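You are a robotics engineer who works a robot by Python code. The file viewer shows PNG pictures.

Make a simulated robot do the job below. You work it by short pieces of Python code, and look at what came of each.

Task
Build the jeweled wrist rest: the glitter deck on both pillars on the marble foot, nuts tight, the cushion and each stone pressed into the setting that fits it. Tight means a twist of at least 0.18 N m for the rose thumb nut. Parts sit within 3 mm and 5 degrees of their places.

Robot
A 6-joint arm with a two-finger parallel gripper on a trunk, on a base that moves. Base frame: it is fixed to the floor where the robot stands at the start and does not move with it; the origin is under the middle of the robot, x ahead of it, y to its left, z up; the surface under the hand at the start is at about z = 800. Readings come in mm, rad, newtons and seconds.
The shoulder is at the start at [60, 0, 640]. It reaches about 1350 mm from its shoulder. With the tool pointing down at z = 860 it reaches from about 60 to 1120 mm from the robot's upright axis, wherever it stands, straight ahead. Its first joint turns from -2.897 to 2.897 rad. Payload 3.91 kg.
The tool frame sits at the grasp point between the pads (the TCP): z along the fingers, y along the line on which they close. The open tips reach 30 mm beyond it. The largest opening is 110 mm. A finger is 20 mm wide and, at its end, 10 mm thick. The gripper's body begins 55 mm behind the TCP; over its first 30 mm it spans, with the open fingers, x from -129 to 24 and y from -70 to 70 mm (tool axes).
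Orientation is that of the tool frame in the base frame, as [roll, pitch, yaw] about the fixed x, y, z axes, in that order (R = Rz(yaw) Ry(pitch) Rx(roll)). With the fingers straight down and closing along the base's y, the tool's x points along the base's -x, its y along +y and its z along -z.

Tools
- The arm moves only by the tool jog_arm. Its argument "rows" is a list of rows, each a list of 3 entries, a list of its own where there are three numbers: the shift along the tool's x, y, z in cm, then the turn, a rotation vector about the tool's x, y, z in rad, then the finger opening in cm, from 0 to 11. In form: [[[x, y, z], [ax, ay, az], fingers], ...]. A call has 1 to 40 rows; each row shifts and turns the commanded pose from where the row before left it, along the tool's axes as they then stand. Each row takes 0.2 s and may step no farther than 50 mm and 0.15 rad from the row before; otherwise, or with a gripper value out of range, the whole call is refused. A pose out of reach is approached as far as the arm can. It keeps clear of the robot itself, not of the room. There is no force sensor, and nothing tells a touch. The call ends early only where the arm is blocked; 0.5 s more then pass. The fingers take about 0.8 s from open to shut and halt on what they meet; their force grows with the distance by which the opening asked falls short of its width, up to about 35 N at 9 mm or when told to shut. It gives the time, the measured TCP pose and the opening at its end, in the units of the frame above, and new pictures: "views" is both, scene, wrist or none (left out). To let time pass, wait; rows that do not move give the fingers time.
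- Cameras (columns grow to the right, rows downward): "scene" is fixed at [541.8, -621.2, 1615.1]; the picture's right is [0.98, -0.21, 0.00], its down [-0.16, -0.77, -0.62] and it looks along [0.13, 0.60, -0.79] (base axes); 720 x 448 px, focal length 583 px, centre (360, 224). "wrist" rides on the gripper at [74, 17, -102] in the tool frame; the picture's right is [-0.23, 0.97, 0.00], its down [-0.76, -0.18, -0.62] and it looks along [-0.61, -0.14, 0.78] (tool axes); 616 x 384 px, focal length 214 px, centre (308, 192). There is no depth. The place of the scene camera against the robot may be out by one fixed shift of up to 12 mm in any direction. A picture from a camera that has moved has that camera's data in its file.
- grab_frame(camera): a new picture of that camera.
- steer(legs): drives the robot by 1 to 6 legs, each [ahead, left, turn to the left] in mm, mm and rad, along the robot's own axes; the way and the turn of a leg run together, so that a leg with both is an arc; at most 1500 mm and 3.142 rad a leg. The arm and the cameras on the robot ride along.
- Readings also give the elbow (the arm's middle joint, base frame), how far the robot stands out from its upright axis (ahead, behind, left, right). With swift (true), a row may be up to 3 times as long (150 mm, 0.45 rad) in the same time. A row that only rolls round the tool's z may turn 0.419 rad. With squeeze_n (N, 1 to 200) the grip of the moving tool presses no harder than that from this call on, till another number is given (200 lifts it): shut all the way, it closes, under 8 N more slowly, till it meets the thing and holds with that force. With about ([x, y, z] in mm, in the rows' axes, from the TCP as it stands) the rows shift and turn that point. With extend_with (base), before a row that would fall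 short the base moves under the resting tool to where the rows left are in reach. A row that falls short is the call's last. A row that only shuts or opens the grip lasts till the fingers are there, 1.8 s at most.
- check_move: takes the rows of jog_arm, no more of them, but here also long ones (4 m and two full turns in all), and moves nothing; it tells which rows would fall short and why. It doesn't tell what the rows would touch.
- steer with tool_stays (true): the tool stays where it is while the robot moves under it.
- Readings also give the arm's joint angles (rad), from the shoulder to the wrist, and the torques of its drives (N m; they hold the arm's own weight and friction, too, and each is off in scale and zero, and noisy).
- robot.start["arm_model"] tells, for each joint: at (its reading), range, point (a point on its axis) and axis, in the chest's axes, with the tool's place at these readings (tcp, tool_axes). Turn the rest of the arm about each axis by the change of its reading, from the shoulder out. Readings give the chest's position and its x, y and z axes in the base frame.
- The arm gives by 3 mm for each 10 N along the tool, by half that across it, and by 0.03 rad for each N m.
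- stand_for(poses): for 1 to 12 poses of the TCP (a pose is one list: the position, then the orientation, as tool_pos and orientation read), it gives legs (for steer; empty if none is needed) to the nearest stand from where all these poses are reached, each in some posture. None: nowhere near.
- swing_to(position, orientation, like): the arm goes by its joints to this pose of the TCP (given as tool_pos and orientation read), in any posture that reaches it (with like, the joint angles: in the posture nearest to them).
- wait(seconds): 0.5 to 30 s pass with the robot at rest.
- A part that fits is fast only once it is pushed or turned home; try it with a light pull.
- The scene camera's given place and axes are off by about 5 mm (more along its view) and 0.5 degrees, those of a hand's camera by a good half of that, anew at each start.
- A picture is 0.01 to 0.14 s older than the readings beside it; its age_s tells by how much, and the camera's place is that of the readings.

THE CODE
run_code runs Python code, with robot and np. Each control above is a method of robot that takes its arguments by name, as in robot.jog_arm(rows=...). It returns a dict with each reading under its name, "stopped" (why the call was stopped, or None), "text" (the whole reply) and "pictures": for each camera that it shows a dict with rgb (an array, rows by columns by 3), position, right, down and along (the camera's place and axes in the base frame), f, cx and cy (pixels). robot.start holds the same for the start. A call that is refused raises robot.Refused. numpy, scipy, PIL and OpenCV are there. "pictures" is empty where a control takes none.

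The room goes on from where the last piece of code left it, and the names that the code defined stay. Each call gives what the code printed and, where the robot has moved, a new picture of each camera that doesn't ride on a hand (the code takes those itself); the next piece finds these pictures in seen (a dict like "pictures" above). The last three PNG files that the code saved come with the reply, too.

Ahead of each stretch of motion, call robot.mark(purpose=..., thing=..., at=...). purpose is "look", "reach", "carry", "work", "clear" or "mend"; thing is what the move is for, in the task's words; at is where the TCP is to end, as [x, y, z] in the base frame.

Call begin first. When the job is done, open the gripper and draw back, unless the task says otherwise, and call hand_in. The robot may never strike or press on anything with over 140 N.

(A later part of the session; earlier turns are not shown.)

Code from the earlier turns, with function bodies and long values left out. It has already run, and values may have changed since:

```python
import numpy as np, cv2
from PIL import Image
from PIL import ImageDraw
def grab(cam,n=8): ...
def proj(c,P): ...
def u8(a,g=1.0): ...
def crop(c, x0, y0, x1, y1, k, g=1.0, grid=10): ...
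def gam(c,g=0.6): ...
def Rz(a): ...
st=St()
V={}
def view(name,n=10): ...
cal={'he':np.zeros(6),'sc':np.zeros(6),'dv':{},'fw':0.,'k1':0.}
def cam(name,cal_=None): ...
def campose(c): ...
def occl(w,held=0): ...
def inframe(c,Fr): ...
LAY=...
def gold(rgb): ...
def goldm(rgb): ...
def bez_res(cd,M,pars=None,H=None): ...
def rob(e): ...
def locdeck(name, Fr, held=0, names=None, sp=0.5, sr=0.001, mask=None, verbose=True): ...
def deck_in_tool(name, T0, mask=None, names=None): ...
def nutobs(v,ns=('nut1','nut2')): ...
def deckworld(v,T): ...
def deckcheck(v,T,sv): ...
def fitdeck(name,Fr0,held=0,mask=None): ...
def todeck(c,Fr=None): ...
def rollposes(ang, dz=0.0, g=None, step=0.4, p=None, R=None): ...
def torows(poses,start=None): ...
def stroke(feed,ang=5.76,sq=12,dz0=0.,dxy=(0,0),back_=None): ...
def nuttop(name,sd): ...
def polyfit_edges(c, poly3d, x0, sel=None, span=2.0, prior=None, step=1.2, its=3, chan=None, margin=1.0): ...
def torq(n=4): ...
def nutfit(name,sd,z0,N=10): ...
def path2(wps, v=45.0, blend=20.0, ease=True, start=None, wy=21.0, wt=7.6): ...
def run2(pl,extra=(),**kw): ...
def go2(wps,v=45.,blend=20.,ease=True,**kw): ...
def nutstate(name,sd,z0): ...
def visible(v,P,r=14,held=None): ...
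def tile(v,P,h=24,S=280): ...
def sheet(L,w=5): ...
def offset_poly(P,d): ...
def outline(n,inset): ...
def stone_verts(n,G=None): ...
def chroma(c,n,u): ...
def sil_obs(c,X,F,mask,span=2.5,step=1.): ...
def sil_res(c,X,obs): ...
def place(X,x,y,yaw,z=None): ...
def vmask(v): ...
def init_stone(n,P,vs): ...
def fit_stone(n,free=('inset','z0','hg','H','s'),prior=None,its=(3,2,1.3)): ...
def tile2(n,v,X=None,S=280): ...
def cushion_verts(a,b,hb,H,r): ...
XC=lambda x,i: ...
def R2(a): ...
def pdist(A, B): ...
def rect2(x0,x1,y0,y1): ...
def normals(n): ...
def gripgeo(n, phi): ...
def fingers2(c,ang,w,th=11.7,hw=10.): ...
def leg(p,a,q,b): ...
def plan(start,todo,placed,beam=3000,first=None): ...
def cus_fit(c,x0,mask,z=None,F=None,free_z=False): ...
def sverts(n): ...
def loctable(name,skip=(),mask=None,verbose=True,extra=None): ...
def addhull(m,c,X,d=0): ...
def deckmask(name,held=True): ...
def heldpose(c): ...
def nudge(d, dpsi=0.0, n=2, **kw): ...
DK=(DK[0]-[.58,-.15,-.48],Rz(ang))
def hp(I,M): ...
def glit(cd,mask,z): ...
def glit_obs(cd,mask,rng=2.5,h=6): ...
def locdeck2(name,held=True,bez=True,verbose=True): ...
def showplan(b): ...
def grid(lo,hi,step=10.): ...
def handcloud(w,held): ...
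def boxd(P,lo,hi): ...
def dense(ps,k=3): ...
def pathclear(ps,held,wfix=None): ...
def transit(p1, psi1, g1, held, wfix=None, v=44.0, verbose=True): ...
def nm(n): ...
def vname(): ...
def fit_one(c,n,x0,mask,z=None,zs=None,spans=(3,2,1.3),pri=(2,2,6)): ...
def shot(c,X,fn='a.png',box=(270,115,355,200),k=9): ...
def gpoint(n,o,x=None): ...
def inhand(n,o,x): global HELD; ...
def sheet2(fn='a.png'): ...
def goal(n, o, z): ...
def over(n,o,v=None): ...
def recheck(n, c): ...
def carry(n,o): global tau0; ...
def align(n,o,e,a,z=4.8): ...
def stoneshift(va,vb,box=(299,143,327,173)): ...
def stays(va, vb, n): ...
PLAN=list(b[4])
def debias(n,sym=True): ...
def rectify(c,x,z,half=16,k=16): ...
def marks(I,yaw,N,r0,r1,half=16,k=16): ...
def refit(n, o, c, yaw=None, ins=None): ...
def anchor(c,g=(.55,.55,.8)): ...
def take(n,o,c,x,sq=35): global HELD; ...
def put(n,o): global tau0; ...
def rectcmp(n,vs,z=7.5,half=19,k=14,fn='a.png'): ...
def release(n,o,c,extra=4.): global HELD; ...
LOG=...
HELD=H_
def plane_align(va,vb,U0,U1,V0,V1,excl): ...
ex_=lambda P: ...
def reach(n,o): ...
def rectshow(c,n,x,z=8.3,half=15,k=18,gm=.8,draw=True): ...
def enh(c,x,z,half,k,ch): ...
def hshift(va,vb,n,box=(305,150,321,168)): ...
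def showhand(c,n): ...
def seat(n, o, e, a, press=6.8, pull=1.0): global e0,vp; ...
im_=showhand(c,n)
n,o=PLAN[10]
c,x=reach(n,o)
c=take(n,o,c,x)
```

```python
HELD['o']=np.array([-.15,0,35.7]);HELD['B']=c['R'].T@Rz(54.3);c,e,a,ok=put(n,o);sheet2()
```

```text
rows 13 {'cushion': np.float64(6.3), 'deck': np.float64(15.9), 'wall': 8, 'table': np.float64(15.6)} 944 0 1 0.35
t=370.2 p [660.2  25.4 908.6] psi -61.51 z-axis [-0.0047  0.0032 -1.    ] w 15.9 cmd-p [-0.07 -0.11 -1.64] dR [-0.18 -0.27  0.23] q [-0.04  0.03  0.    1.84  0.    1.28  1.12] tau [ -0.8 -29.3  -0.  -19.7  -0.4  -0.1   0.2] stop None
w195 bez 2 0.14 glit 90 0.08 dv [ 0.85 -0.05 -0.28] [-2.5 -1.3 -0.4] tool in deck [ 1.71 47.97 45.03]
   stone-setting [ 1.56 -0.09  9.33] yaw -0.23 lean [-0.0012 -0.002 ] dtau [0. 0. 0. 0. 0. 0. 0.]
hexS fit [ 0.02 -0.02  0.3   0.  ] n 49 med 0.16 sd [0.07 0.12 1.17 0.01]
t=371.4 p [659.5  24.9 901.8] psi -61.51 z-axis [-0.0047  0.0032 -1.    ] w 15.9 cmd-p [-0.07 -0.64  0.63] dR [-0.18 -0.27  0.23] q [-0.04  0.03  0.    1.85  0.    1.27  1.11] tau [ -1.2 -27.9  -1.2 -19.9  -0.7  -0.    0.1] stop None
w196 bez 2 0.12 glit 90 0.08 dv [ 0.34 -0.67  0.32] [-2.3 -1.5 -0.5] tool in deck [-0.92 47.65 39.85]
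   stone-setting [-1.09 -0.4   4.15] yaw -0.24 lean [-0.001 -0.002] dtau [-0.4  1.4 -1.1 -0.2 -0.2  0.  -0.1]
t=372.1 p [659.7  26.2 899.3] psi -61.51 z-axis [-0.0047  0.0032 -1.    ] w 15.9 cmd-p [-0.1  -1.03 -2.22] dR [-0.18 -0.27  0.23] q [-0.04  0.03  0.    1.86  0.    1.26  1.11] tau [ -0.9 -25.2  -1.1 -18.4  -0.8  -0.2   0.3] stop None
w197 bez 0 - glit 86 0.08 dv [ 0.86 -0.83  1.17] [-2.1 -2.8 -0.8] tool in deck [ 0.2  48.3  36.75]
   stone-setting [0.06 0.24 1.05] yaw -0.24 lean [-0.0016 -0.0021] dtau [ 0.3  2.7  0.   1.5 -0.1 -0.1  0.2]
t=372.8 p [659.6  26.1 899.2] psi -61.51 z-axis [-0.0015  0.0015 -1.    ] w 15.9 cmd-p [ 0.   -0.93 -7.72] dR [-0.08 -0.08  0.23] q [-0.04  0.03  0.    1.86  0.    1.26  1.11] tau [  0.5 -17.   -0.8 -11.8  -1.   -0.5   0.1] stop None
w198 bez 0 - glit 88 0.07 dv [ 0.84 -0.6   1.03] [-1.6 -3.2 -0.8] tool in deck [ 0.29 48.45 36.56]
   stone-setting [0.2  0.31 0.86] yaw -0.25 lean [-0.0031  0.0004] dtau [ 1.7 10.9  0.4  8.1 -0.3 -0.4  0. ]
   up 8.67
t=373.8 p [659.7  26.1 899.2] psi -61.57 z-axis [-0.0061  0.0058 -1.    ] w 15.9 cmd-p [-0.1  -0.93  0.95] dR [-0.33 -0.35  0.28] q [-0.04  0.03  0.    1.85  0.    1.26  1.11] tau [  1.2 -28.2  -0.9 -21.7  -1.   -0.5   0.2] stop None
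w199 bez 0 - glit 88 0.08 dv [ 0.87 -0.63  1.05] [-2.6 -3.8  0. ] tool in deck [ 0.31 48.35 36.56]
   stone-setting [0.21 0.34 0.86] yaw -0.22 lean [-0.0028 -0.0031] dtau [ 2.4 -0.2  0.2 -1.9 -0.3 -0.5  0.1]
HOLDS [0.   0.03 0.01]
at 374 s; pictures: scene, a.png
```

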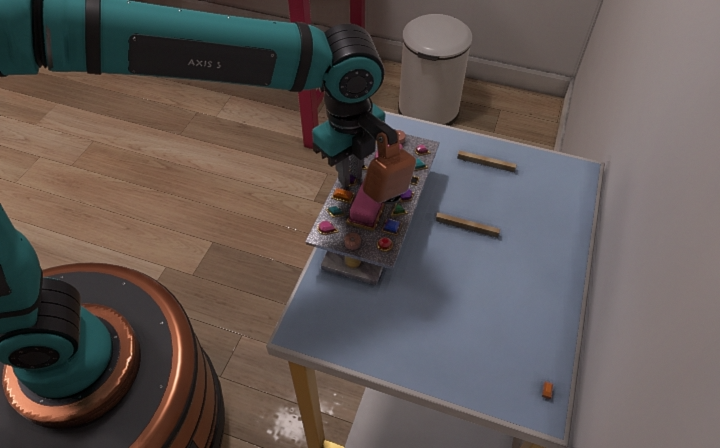

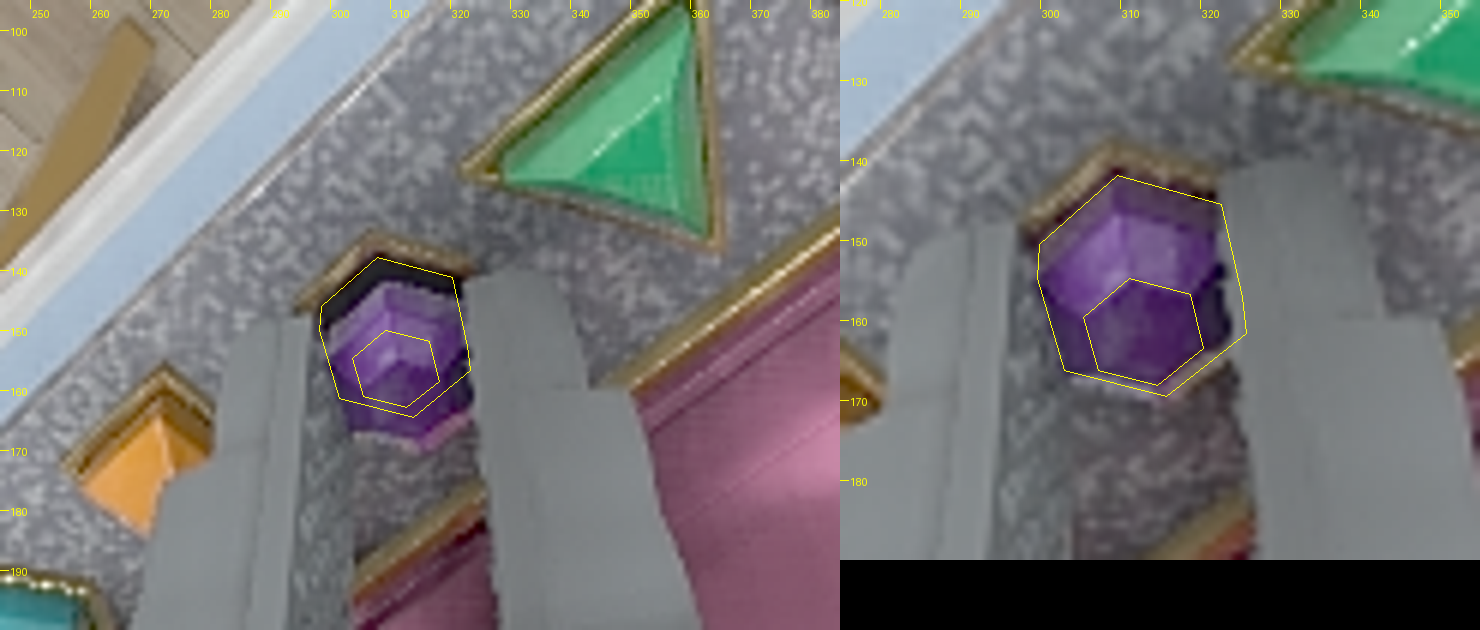

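```python
release(n,o,c,extra=3.2)
n,o=PLAN[11];print(n,o['phi'],o['gc'],o['psi'],o['pl'],o['off'],o['nb'],o['fr']);c,x=reach(n,o);st.im.append(rectshow(c,n,x,half=19,k=14));sheet2()
```

```text
hand sprang [-0.67 -1.18  0.8 ] cmd-p [-1.12  0.75 -0.97]
rectS 0.0 [0. 0.] -120.2577625586706 -31.08770077710031 28.0 {'hexL': np.float64(4.194478448757916), 'rhL': np.float64(6.4274866547999565)} 14.399999999999999
rows 14 {'cushion': np.float64(5.5), 'deck': np.float64(24.0), 'wall': 10, 'table': np.float64(32.1)} 952 0 1 0.35
t=378.3 p [ 837.8 -353.4  855.8] psi -120.64 z-axis [-0.0016  0.0044 -1.    ] w 75.8 cmd-p [ 0.84 -1.28  1.  ] dR [-0.25 -0.09  0.38] q [0.43 0.46 0.   1.34 0.   1.33 1.68] tau [ -1.8 -54.9  -1.4 -20.8  -0.3   0.4   0.2] stop None
rectS fit [ 864.29 -369.31  148.53    0.  ] n 93 med 0.13 sd [0.06 0.06 0.51 0.01]
was [ 864.53 -369.82  149.74] tool [ 837.69 -353.62  856.68] target [ 840.1 -355.2  834.8] wall {'body': 11, 'box': 44, 'cam': 36, 'f1': 21, 'f2': 111, 'g1': 16, 'g2': 111, 'fl': 31, 'j5': 17}
at 378 s; pictures: scene, b.png, a.png
```

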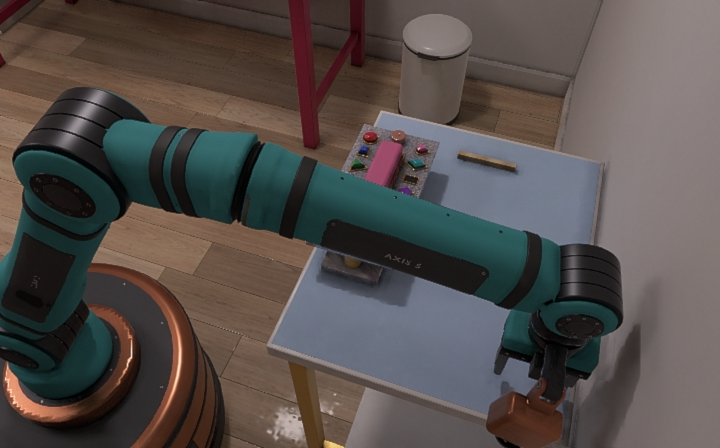

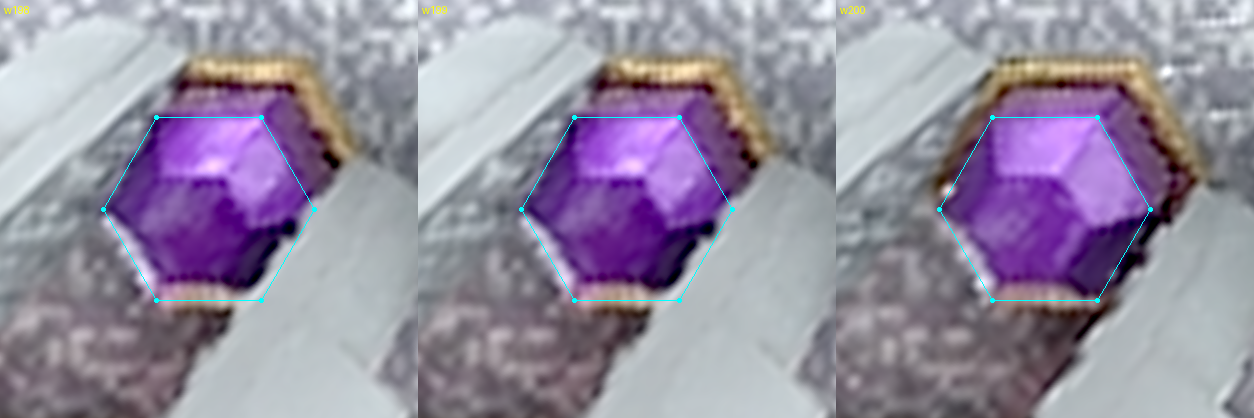

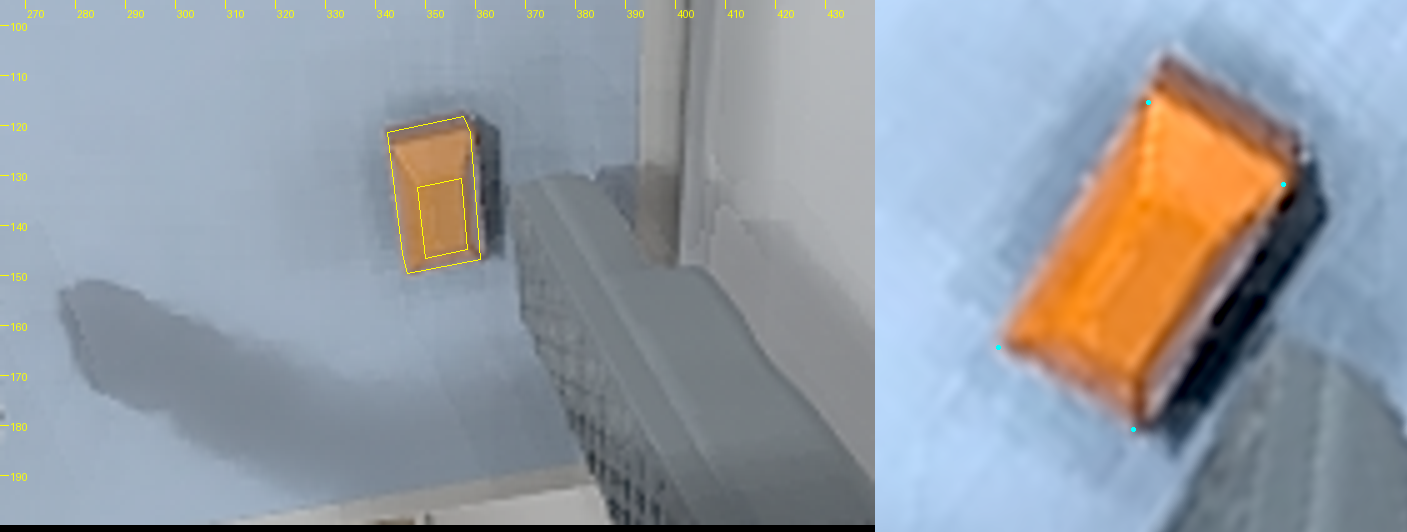

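```python
ZGRIP=834.5;st.im=[];c=take(n,o,c,x);st.im.append(showhand(c,n));print(campose(V['w%d'%st.k])[0]);sheet2()
```

```text
w202 table [('rectS', 82)] dv [ 0.18 -0.3   0.03] [-0. -0.  0.] p [ 839.66 -355.38  835.06] psi -120.50
   landed off [-0.44 -0.18 -0.24]
t=380.6 p [ 839.3 -355.6  835.2] psi -120.64 z-axis [ 0.0029  0.0018 -1.    ] w 11.1 cmd-p [ 0.8  0.4 -0.7] dR [-0.1   0.17  0.38] q [0.43 0.47 0.   1.37 0.   1.29 1.68] tau [ -1.1 -56.2  -1.9 -20.1  -0.7   0.1   0.1] stop None
rectS fit [ 840.26 -354.55 -210.35    0.  ] n 29 med 0.07 sd [0.23 0.15 1.28 0.01]
   expected [ 839.69 -354.75 -210.6 ]
   in hand [ 0.93  0.39 34.92] expected [ 0.46 -0.   34.92] dyaw 0.25 width 11.1 of 11.6
[ 839.53719737 -354.72462375  835.03578084]
at 381 s; pictures: scene, a.png
```

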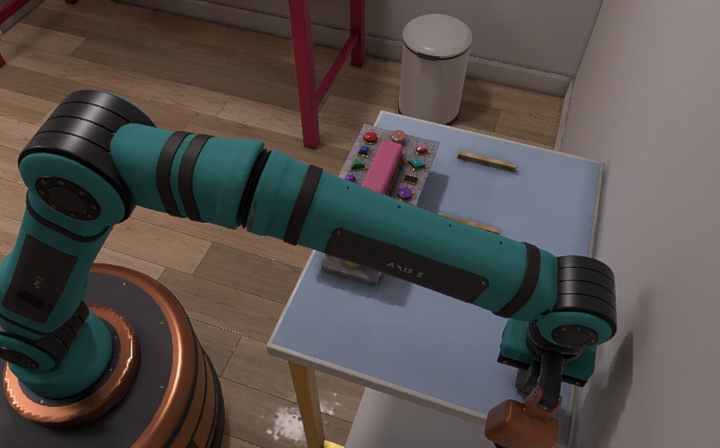

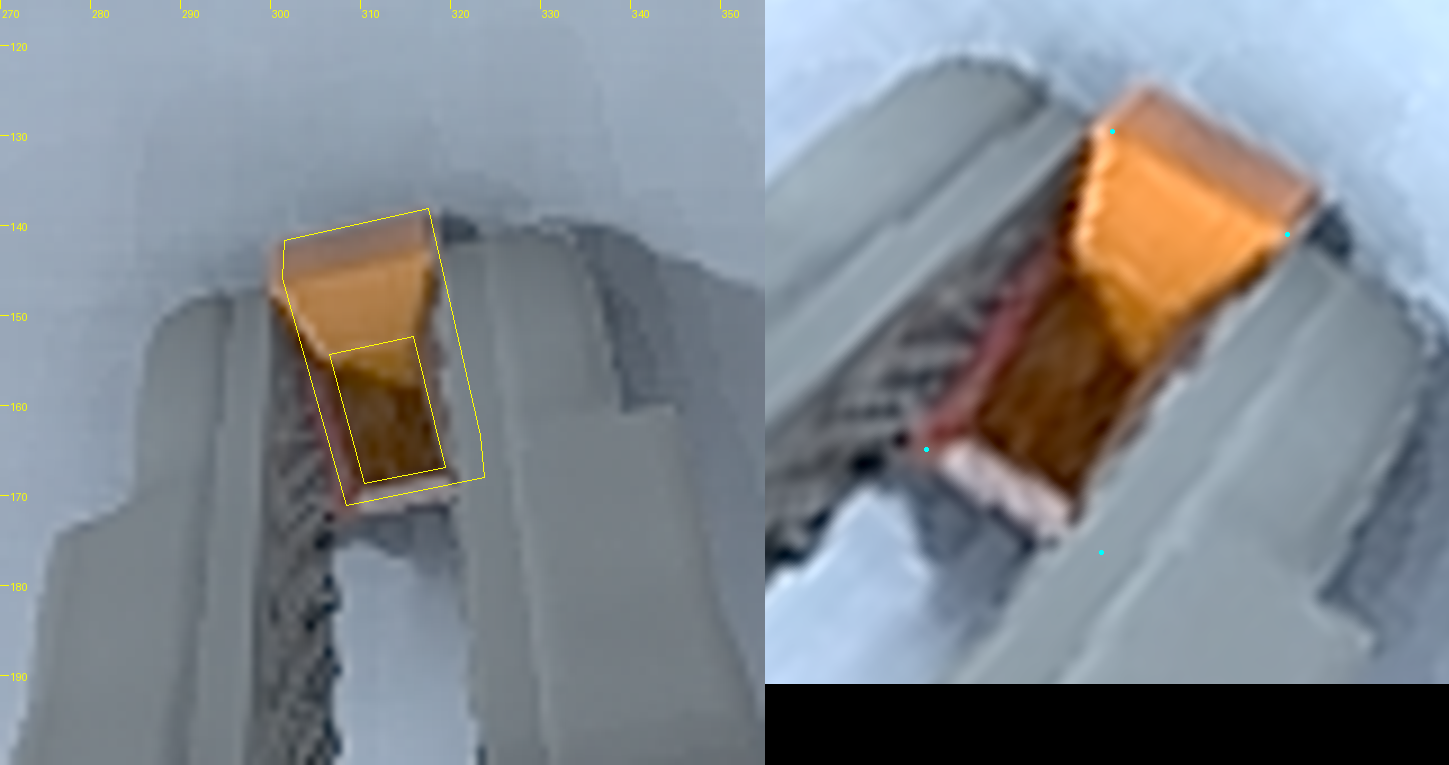

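```python
HELD['o']=np.array([.85,0,34.9]);HELD['B']=c['R'].T@Rz(-210.6);c,e,a,ok=put(n,o);sheet2()
```

```text
rows 15 {'cushion': np.float64(13.4), 'deck': np.float64(5.2), 'wall': 8, 'table': np.float64(13.0)} 924 0 1 0.35
t=384.5 p [761.5   5.6 904.2] psi -31.66 z-axis [ 0.0017  0.0008 -1.    ] w 11.1 cmd-p [0.21 0.23 1.96] dR [-0.05  0.1   0.48] q [-0.01  0.19  0.    1.65  0.    1.3   0.56] tau [  0.4 -40.   -1.5 -21.2  -0.4  -0.1   0. ] stop None
w204 bez 2 0.25 glit 106 0.08 dv [ 0.43 -0.09  0.79] [1.7 0.2 0.1] tool in deck [ 37.05 -49.35  41.9 ]
   stone-setting [ 1.16 -0.54  7.  ] yaw -0.42 lean [-0.0023  0.0019] dtau [0. 0. 0. 0. 0. 0. 0.]
rectS fit [-2.31 -0.3  -0.16 -0.  ] n 20 med 0.08 sd [0.27 0.08 1.29 0.01]
t=385.3 p [762.2   4.8 903.5] psi -31.15 z-axis [-0.      0.0019 -1.    ] w 11.1 cmd-p [-1.35  0.46  0.46] dR [-0.11 -0.    0.38] q [-0.01  0.19  0.    1.65  0.    1.3   0.55] tau [  0.2 -39.7  -0.  -19.9  -0.5  -0.1   0.1] stop None
w205 bez 1 0.28 glit 107 0.08 dv [ 0.31 -0.75 -0.16] [ 1.5 -1.  -1. ] tool in deck [ 35.09 -49.74  39.86]
   stone-setting [-0.83 -0.88  4.96] yaw 0.07 lean [-0.0016  0.0006] dtau [-0.2  0.2  1.4  1.3 -0.   0.   0.1]
t=386.2 p [762.3   6.5 897.9] psi -31.15 z-axis [ 0.0017  0.0008 -1.    ] w 11.1 cmd-p [-1.71 -0.31 -0.11] dR [-0.05  0.1   0.38] q [-0.01  0.19  0.    1.66  0.    1.29  0.55] tau [ -0.4 -36.5  -0.7 -19.2  -0.6  -0.3   0.2] stop None
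w206 bez 0 - glit 101 0.08 dv [ 0.11 -0.83 -0.13] [0.4 0.4 0.8] tool in deck [ 35.82 -48.95  34.92]
   stone-setting [-0.11 -0.15  0.02] yaw 0.12 lean [-0.0015  0.0024] dtau [-0.6  3.2 -0.6  0.7 -0.1 -0.2  0.1]
t=386.9 p [762.3   6.5 897.9] psi -31.09 z-axis [ 0.0017  0.0008 -1.    ] w 11.1 cmd-p [-1.71 -0.31 -5.71] dR [-0.05  0.1   0.33] q [-0.01  0.19  0.    1.66  0.    1.28  0.55] tau [ -0.2 -27.8  -1.2 -12.1  -0.3  -0.    0.1] stop None
w207 bez 0 - glit 101 0.08 dv [-0.22 -1.12  0.14] [ 0.7 -2.  -0.2] tool in deck [ 35.79 -48.91  34.87]
   stone-setting [-0.1  -0.17 -0.03] yaw 0.10 lean [-0.0025  0.0038] dtau [-0.4 11.9 -1.2  7.8  0.2  0.1 -0. ]
   up 8.39
t=387.9 p [762.4   6.4 897.9] psi -31.20 z-axis [ 0.001   0.0036 -1.    ] w 11.1 cmd-p [-1.81 -0.21  2.68] dR [-0.21  0.06  0.44] q [-0.01  0.19  0.    1.66  0.    1.29  0.55] tau [  1.1 -42.8  -1.  -21.4  -0.9   0.1   0.1] stop None
w208 bez 0 - glit 101 0.08 dv [-0.18 -1.12  0.27] [ 1.4 -0.4  0.9] tool in deck [ 35.76 -49.03  34.88]
   stone-setting [-0.09 -0.15 -0.02] yaw 0.12 lean [-0.0034  0.0001] dtau [ 0.9 -3.1 -1.  -1.6 -0.5  0.2 -0. ]
HOLDS [0.   0.02 0.01]
at 388 s; pictures: scene, a.png
```

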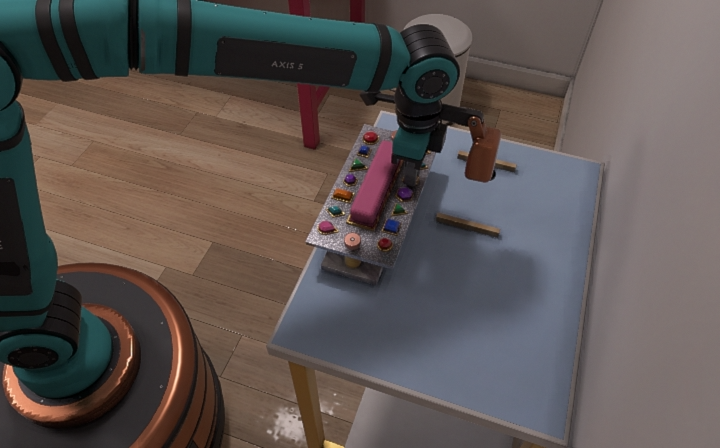

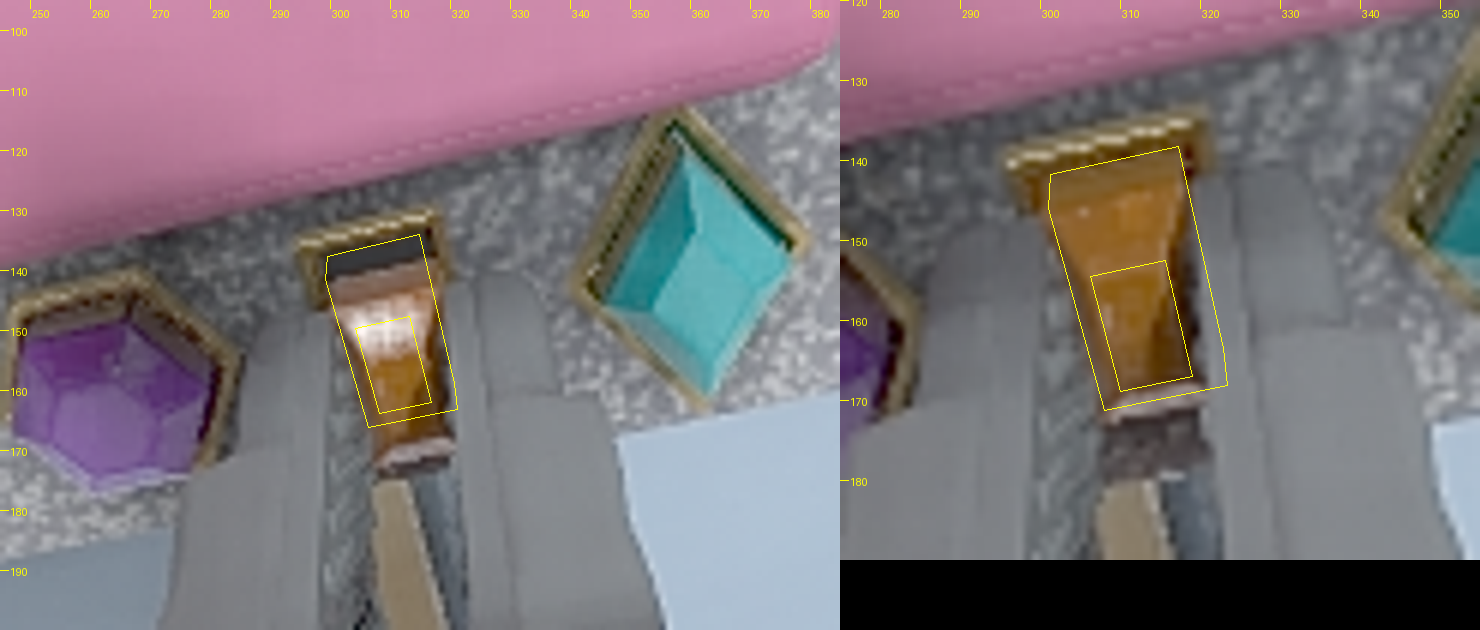

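```python
release(n,o,c,extra=3.2)
print(LOG)
deckviews=[v for v in V if v[0]=='w' and v[1:].isdigit() and int(v[1:])>=59 and v in cal['dv'] and 30<todeck(cam(v))[0][2]<60 and abs(todeck(cam(v))[0][0])<125]
def seenin(n):
    L=[]
    for v in deckviews:
        if int(v[1:])<int(LOG[n][2][1:]):continue
        c_=inframe(cam(v),DK);X=np.array(sverts(n))+[*LAY[n],.2];m=len(X)//3
        if ((X-c_['position'])@c_['along']).min()<30:continue
        U=proj(c_,X[m:])
        if not((U>3).all() and (U[:,0]<612).all() and (U[:,1]<380).all()):continue
        M=occl(V[v]['w']);f=1-M[U[:,1].astype(int),U[:,0].astype(int)].mean()
        hid=any(((c_['position']+(P-c_['position'])*t)[2]<34.5 and abs((c_['position']+(P-c_['position'])*t)[1])<20.5 and abs((c_['position']+(P-c_['position'])*t)[0])<86) for P in X[m:] for t in np.linspace(.5,1,30))
        if f>.6 and not hid:L.append((v,((c_['position']-X.mean(0))[:2]/(c_['position'][2]-8)).round(2)))
    return L
SEEN={}
for nn in LOG:
    L=seenin(nn);keep=[]
    for v,d in L[::-1]:
        if all(np.linalg.norm(d-d2)>.1 for _,d2 in keep):keep.append((v,d))
    SEEN[nn]=keep[::-1];print(nn,[(v,tuple(d)) for v,d in SEEN[nn]])
```

```text
hand sprang [-1.29 -0.27  1.86] cmd-p [-0.7   1.9   0.08]
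{'sqL': ('w62', 'w64', 'w64'), 'hexL': ('w94', 'w95', 'w96'), 'roundL': ('w102', 'w103', 'w104'), 'rectL': ('w111', 'w112', 'w113'), 'sqS': ('w119', 'w120', 'w121'), 'roundS': ('w129', 'w132', 'w133'), 'dropS': ('w140', 'w141', 'w142'), 'triS': ('w150', 'w151', 'w152'), 'rhL': ('w160', 'w161', 'w162'), 'dropL': ('w170', 'w172', 'w173'), 'rhS': ('w180', 'w181', 'w182'), 'triL': ('w189', 'w190', 'w191'), 'hexS': ('w198', 'w199', 'w200'), 'rectS': ('w207', 'w208', 'w209')}
sqL [('w64', (np.float64(0.11), np.float64(0.54))), ('w82', (np.float64(0.82), np.float64(0.38))), ('w95', (np.float64(0.93), np.float64(0.43))), ('w133', (np.float64(-0.84), np.float64(-0.05))), ('w152', (np.float64(-0.28), np.float64(0.09))), ('w209', (np.float64(0.9), np.float64(0.54)))]
hexL [('w96', (np.float64(0.39), np.float64(0.43))), ('w152', (np.float64(-0.82), np.float64(0.09))), ('w209', (np.float64(0.36), np.float64(0.54)))]
roundL [('w104', (np.float64(0.58), np.float64(0.04))), ('w113', (np.float64(-0.99), np.float64(0.57))), ('w121', (np.float64(-0.83), np.float64(0.11))), ('w191', (np.float64(-0.2), np.float64(0.44)))]
rectL [('w113', (np.float64(0.11), np.float64(0.57))), ('w152', (np.float64(-0.55), np.float64(-0.63))), ('w173', (np.float64(-0.15), np.float64(0.41))), ('w179', (np.float64(-0.5), np.float64(0.52)))]
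sqS [('w121', (np.float64(-0.55), np.float64(0.11))), ('w191', (np.float64(0.08), np.float64(0.44))), ('w200', (np.float64(-0.18), np.float64(0.42)))]
roundS [('w133', (np.float64(-0.57), np.float64(-0.05))), ('w152', (np.float64(-0.01), np.float64(0.09))), ('w182', (np.float64(0.05), np.float64(1.24))), ('w209', (np.float64(1.18), np.float64(0.54)))]
dropS [('w142', (np.float64(-0.37), np.float64(-0.46))), ('w191', (np.float64(-0.2), np.float64(1.15))), ('w200', (np.float64(-0.45), np.float64(1.12))), ('w209', (np.float64(-0.46), np.float64(0.52)))]
triS [('w152', (np.float64(-0.55), np.float64(0.09))), ('w209', (np.float64(0.63), np.float64(0.54)))]
rhL [('w209', (np.float64(-0.18), np.float64(0.54)))]
dropL [('w173', (np.float64(0.4), np.float64(0.38))), ('w182', (np.float64(0.05), np.float64(0.49))), ('w200', (np.float64(1.18), np.float64(0.39)))]
rhS [('w182', (np.float64(-0.22), np.float64(0.51))), ('w191', (np.float64(1.17), np.float64(0.44))), ('w200', (np.float64(0.91), np.float64(0.42))), ('w204', (np.float64(0.9), np.float64(-0.18)))]
triL [('w191', (np.float64(0.35), np.float64(0.44))), ('w200', (np.float64(0.09), np.float64(0.42)))]
hexS [('w200', (np.float64(0.36), np.float64(0.42)))]
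rectS [('w209', (np.float64(0.09), np.float64(0.54)))]
at 389 s; pictures: scene, b.png
```

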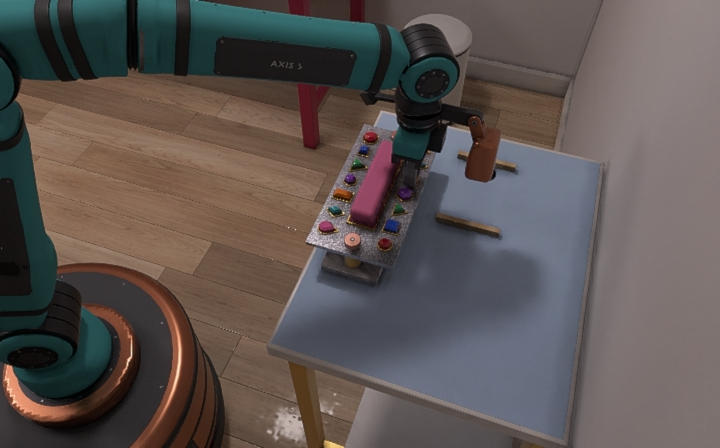

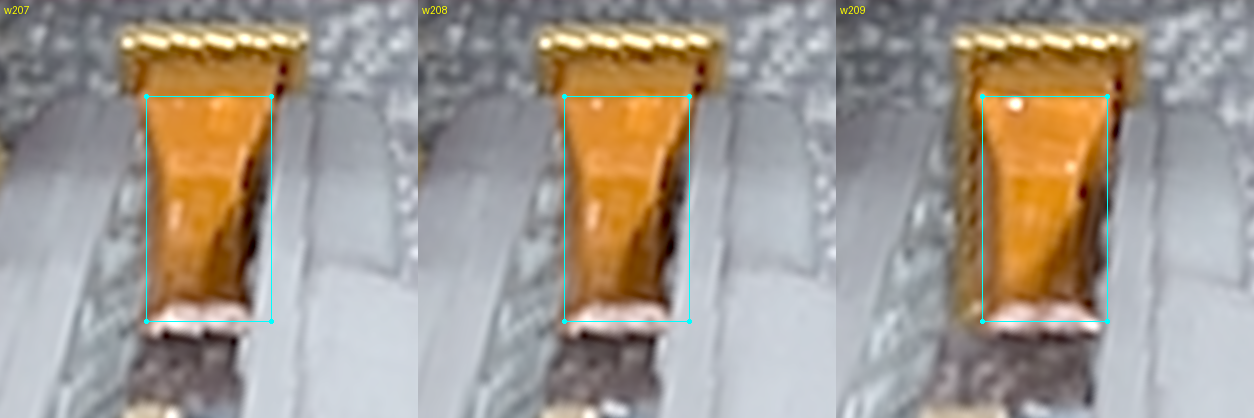

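```python
def tile_(n,v,z=8.3,half=19,k=9):
    I=rectify(inframe(cam(v),DK),LAY[n],z,half,k);lo,hi=np.percentile(I,[.5,99.7]);im=Image.fromarray(u8(np.clip((I-lo)/(hi-lo),0,1)**.7*255));d=ImageDraw.Draw(im)
    P=np.array(sverts(n));m=len(P)//3;U=(P[m:2*m,:2]*[1,-1]+half)*k
    for u in U:d.ellipse([u[0]-1.5,u[1]-1.5,u[0]+1.5,u[1]+1.5],fill='yellow')
    d.text((4,4),n+' '+v,fill='yellow');return im
def board(rows,fn):
    T=[[tile_(n_,v) for v in vs] for n_,vs in rows];s=T[0][0].size[0];B=Image.new('RGB',(s*max(map(len,T)),s*len(T)))
    for i,r in enumerate(T):
        for j,t in enumerate(r):B.paste(t,(j*s,i*s))
    B.save(fn)
board([('dropL',['w173','w182','w200']),('rhS',['w182','w200','w191']),('sqL',['w152','w133','w209'])],'a.png')
board([('hexL',['w96','w152','w209']),('roundL',['w104','w121','w191']),('roundS',['w133','w152','w209'])],'b.png')
board([('dropS',['w142','w161','w209']),('sqS',['w121','w191','w200']),('rhL',['w162','w204','w209'])],'c.png')
```

```text
at 389 s; pictures: a.png, b.png, c.png
```

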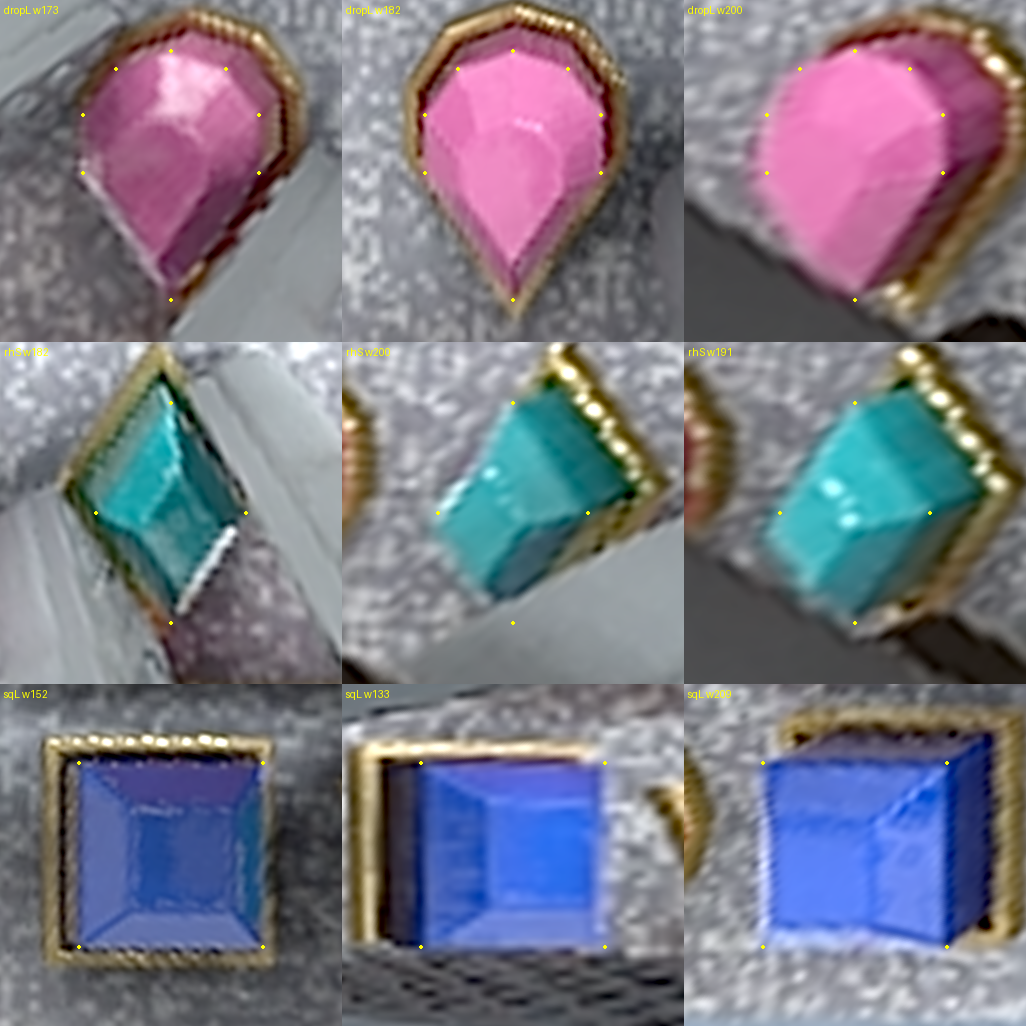

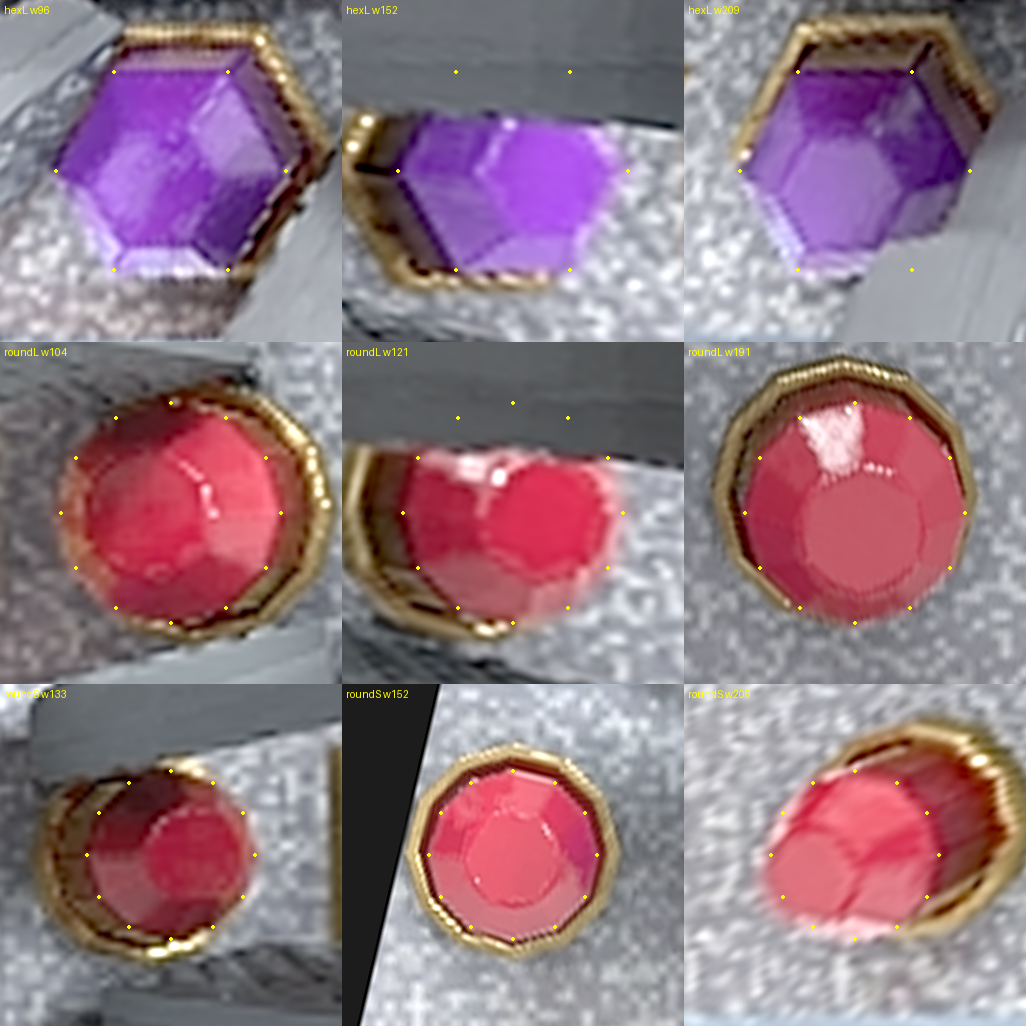

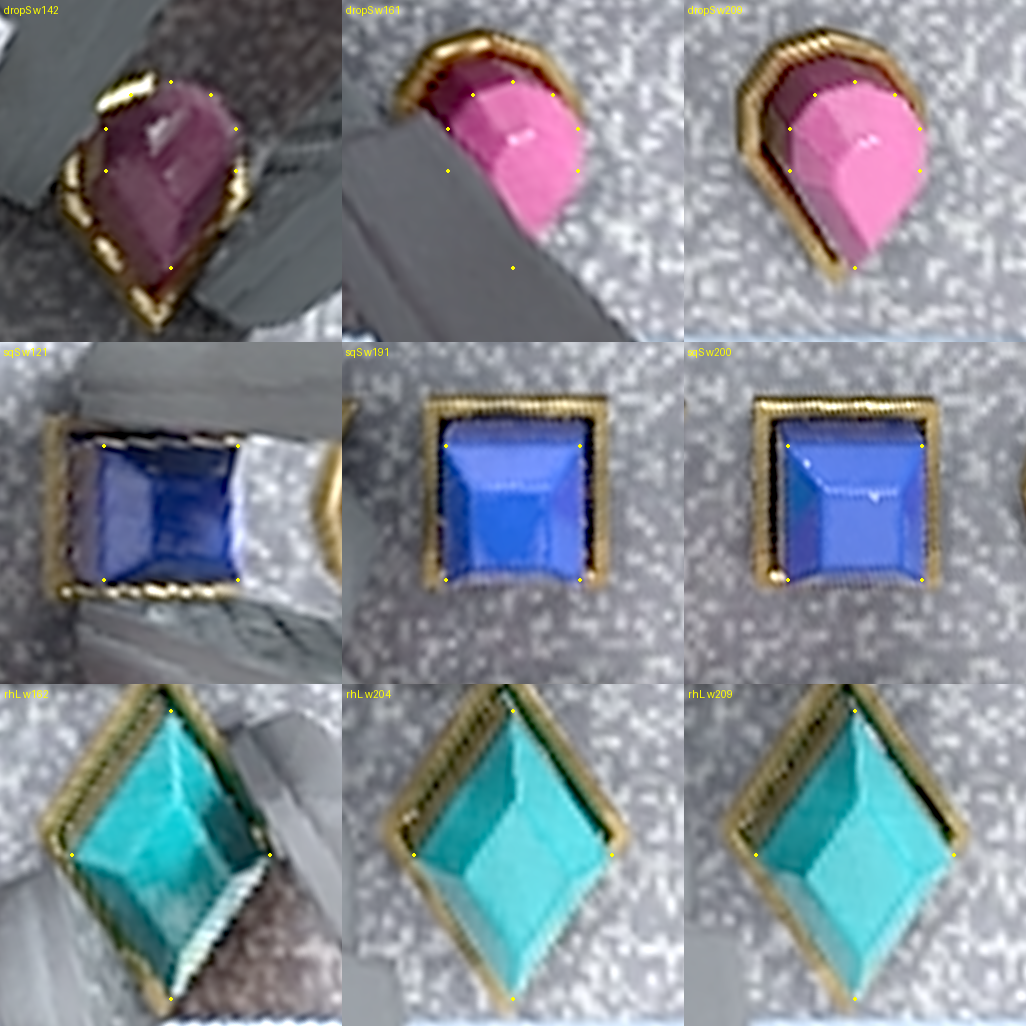

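```python
P=st.cp+[0,0,125];robot.mark(purpose='clear',thing='jeweled wrist rest',at=[float(a) for a in P])
pl=path2([(st.cp+[0,0,42],None,0,None),(P,None,0,60)],v=40,blend=5);run2(pl)
v=vname();view(v);c=locdeck2(v)
Image.fromarray(u8(gam(c,.75)['rgb'])).resize((1540,960),Image.LANCZOS).save('a.png')
cs=grab('scene',10);crop(gam(cs,.75),260,100,620,400,3).save('b.png')
cd=inframe(c,DK);g=np.stack(np.meshgrid(np.arange(-150,150,.2),np.arange(80,-80,-.2)),-1);Pz=np.concatenate([g,np.full(g.shape[:2]+(1,),8.3)],-1)
U=proj(cd,Pz.reshape(-1,3)).reshape(*g.shape).astype(np.float32);I=cv2.remap(gam(c,.75)['rgb'].astype(np.float32),U[...,0]-.5,U[...,1]-.5,cv2.INTER_CUBIC);im=Image.fromarray(u8(I));d=ImageDraw.Draw(im)
for nn in LAY:
    X=np.array(sverts(nn));m=len(X)//3;Q=((X[m:2*m,:2]+LAY[nn])*[1,-1]+[150,80])*5
    for u in Q:d.ellipse([u[0]-1.5,u[1]-1.5,u[0]+1.5,u[1]+1.5],fill='yellow')
im.save('c.png')
```

```text
t=390.1 p [ 760.6    5.7 1024.4] psi -31.20 z-axis [ 0.001   0.0036 -1.    ] w 59.5 cmd-p [ 0.35 -0.46  1.14] dR [-0.21  0.06  0.44] q [-0.01  0.17  0.    1.45  0.    1.51  0.55] tau [ -0.7 -38.1   0.3 -21.6  -0.2  -0.    0.1] stop None
w210 bez 0 - glit 153 0.05 dv [ 0.46 -0.63  0.64] [-0.2 -1.1  1. ] tool in deck [ 35.53 -48.69 161.48]
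at 390 s; pictures: scene, a.png, b.png, c.png
```

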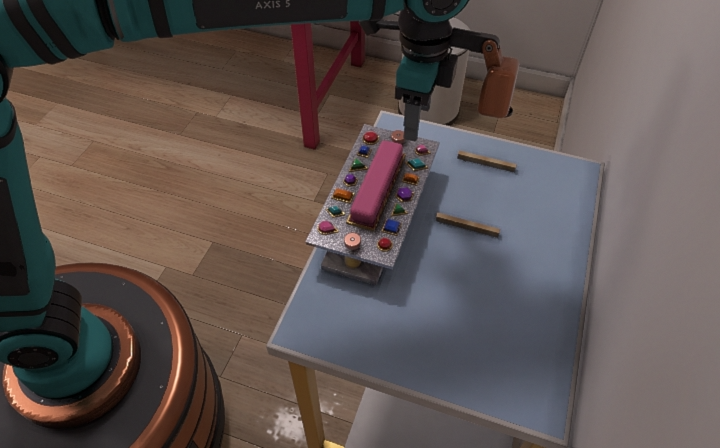

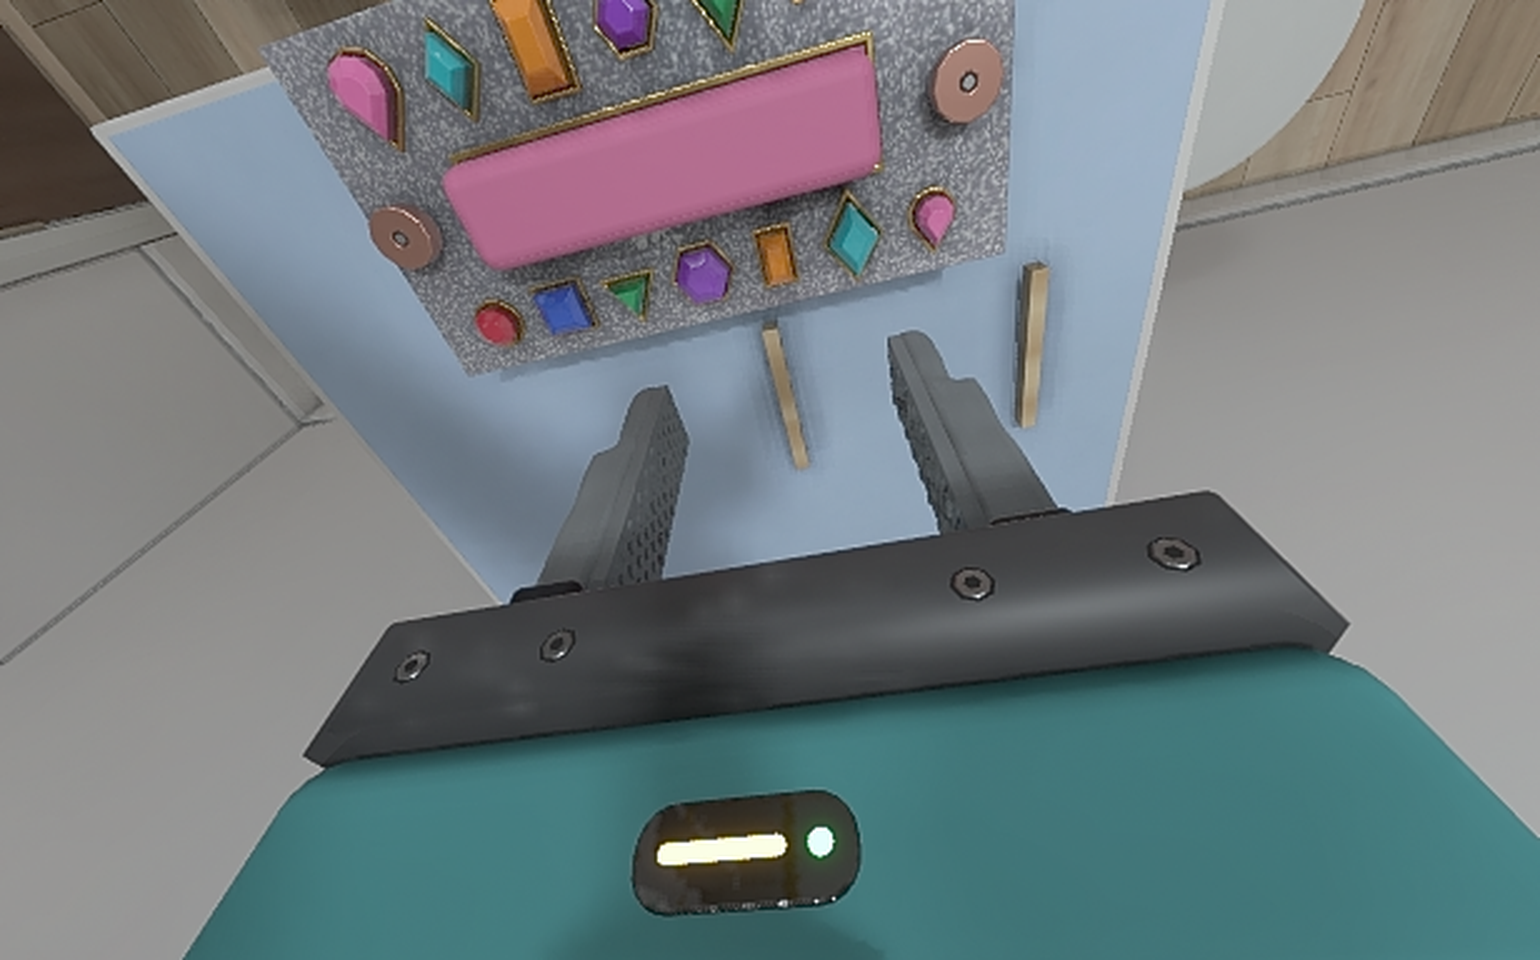

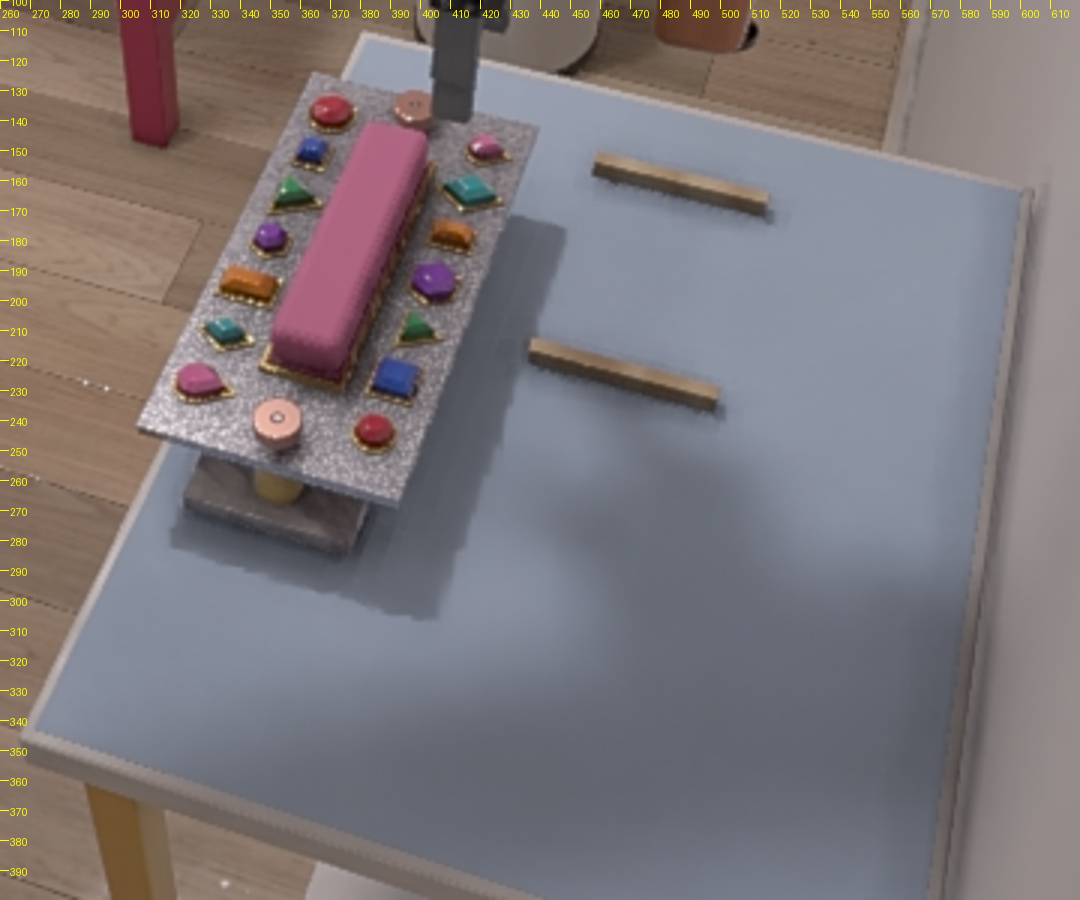

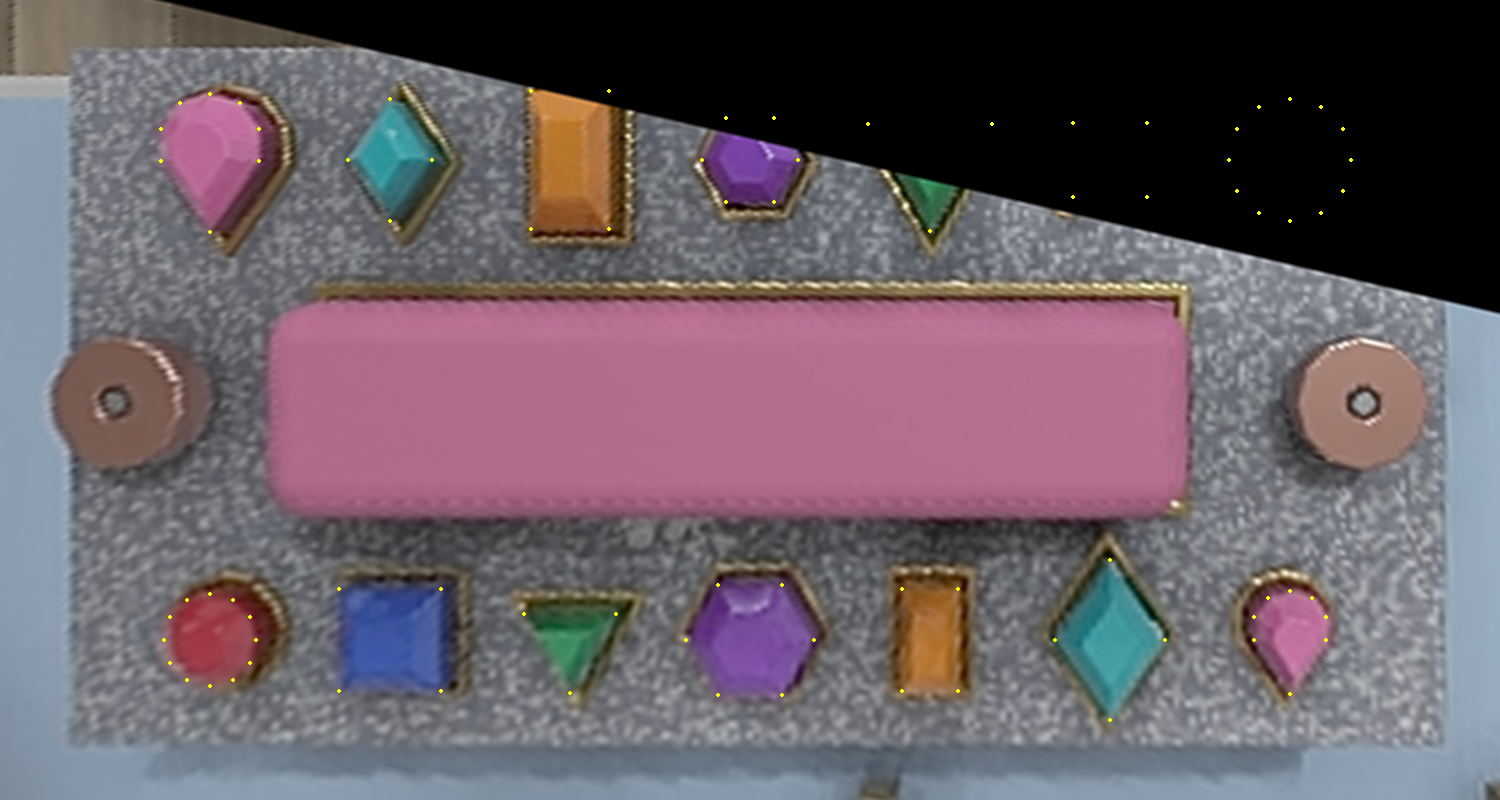

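Request:
hand_in()

```text
Handed in.
```

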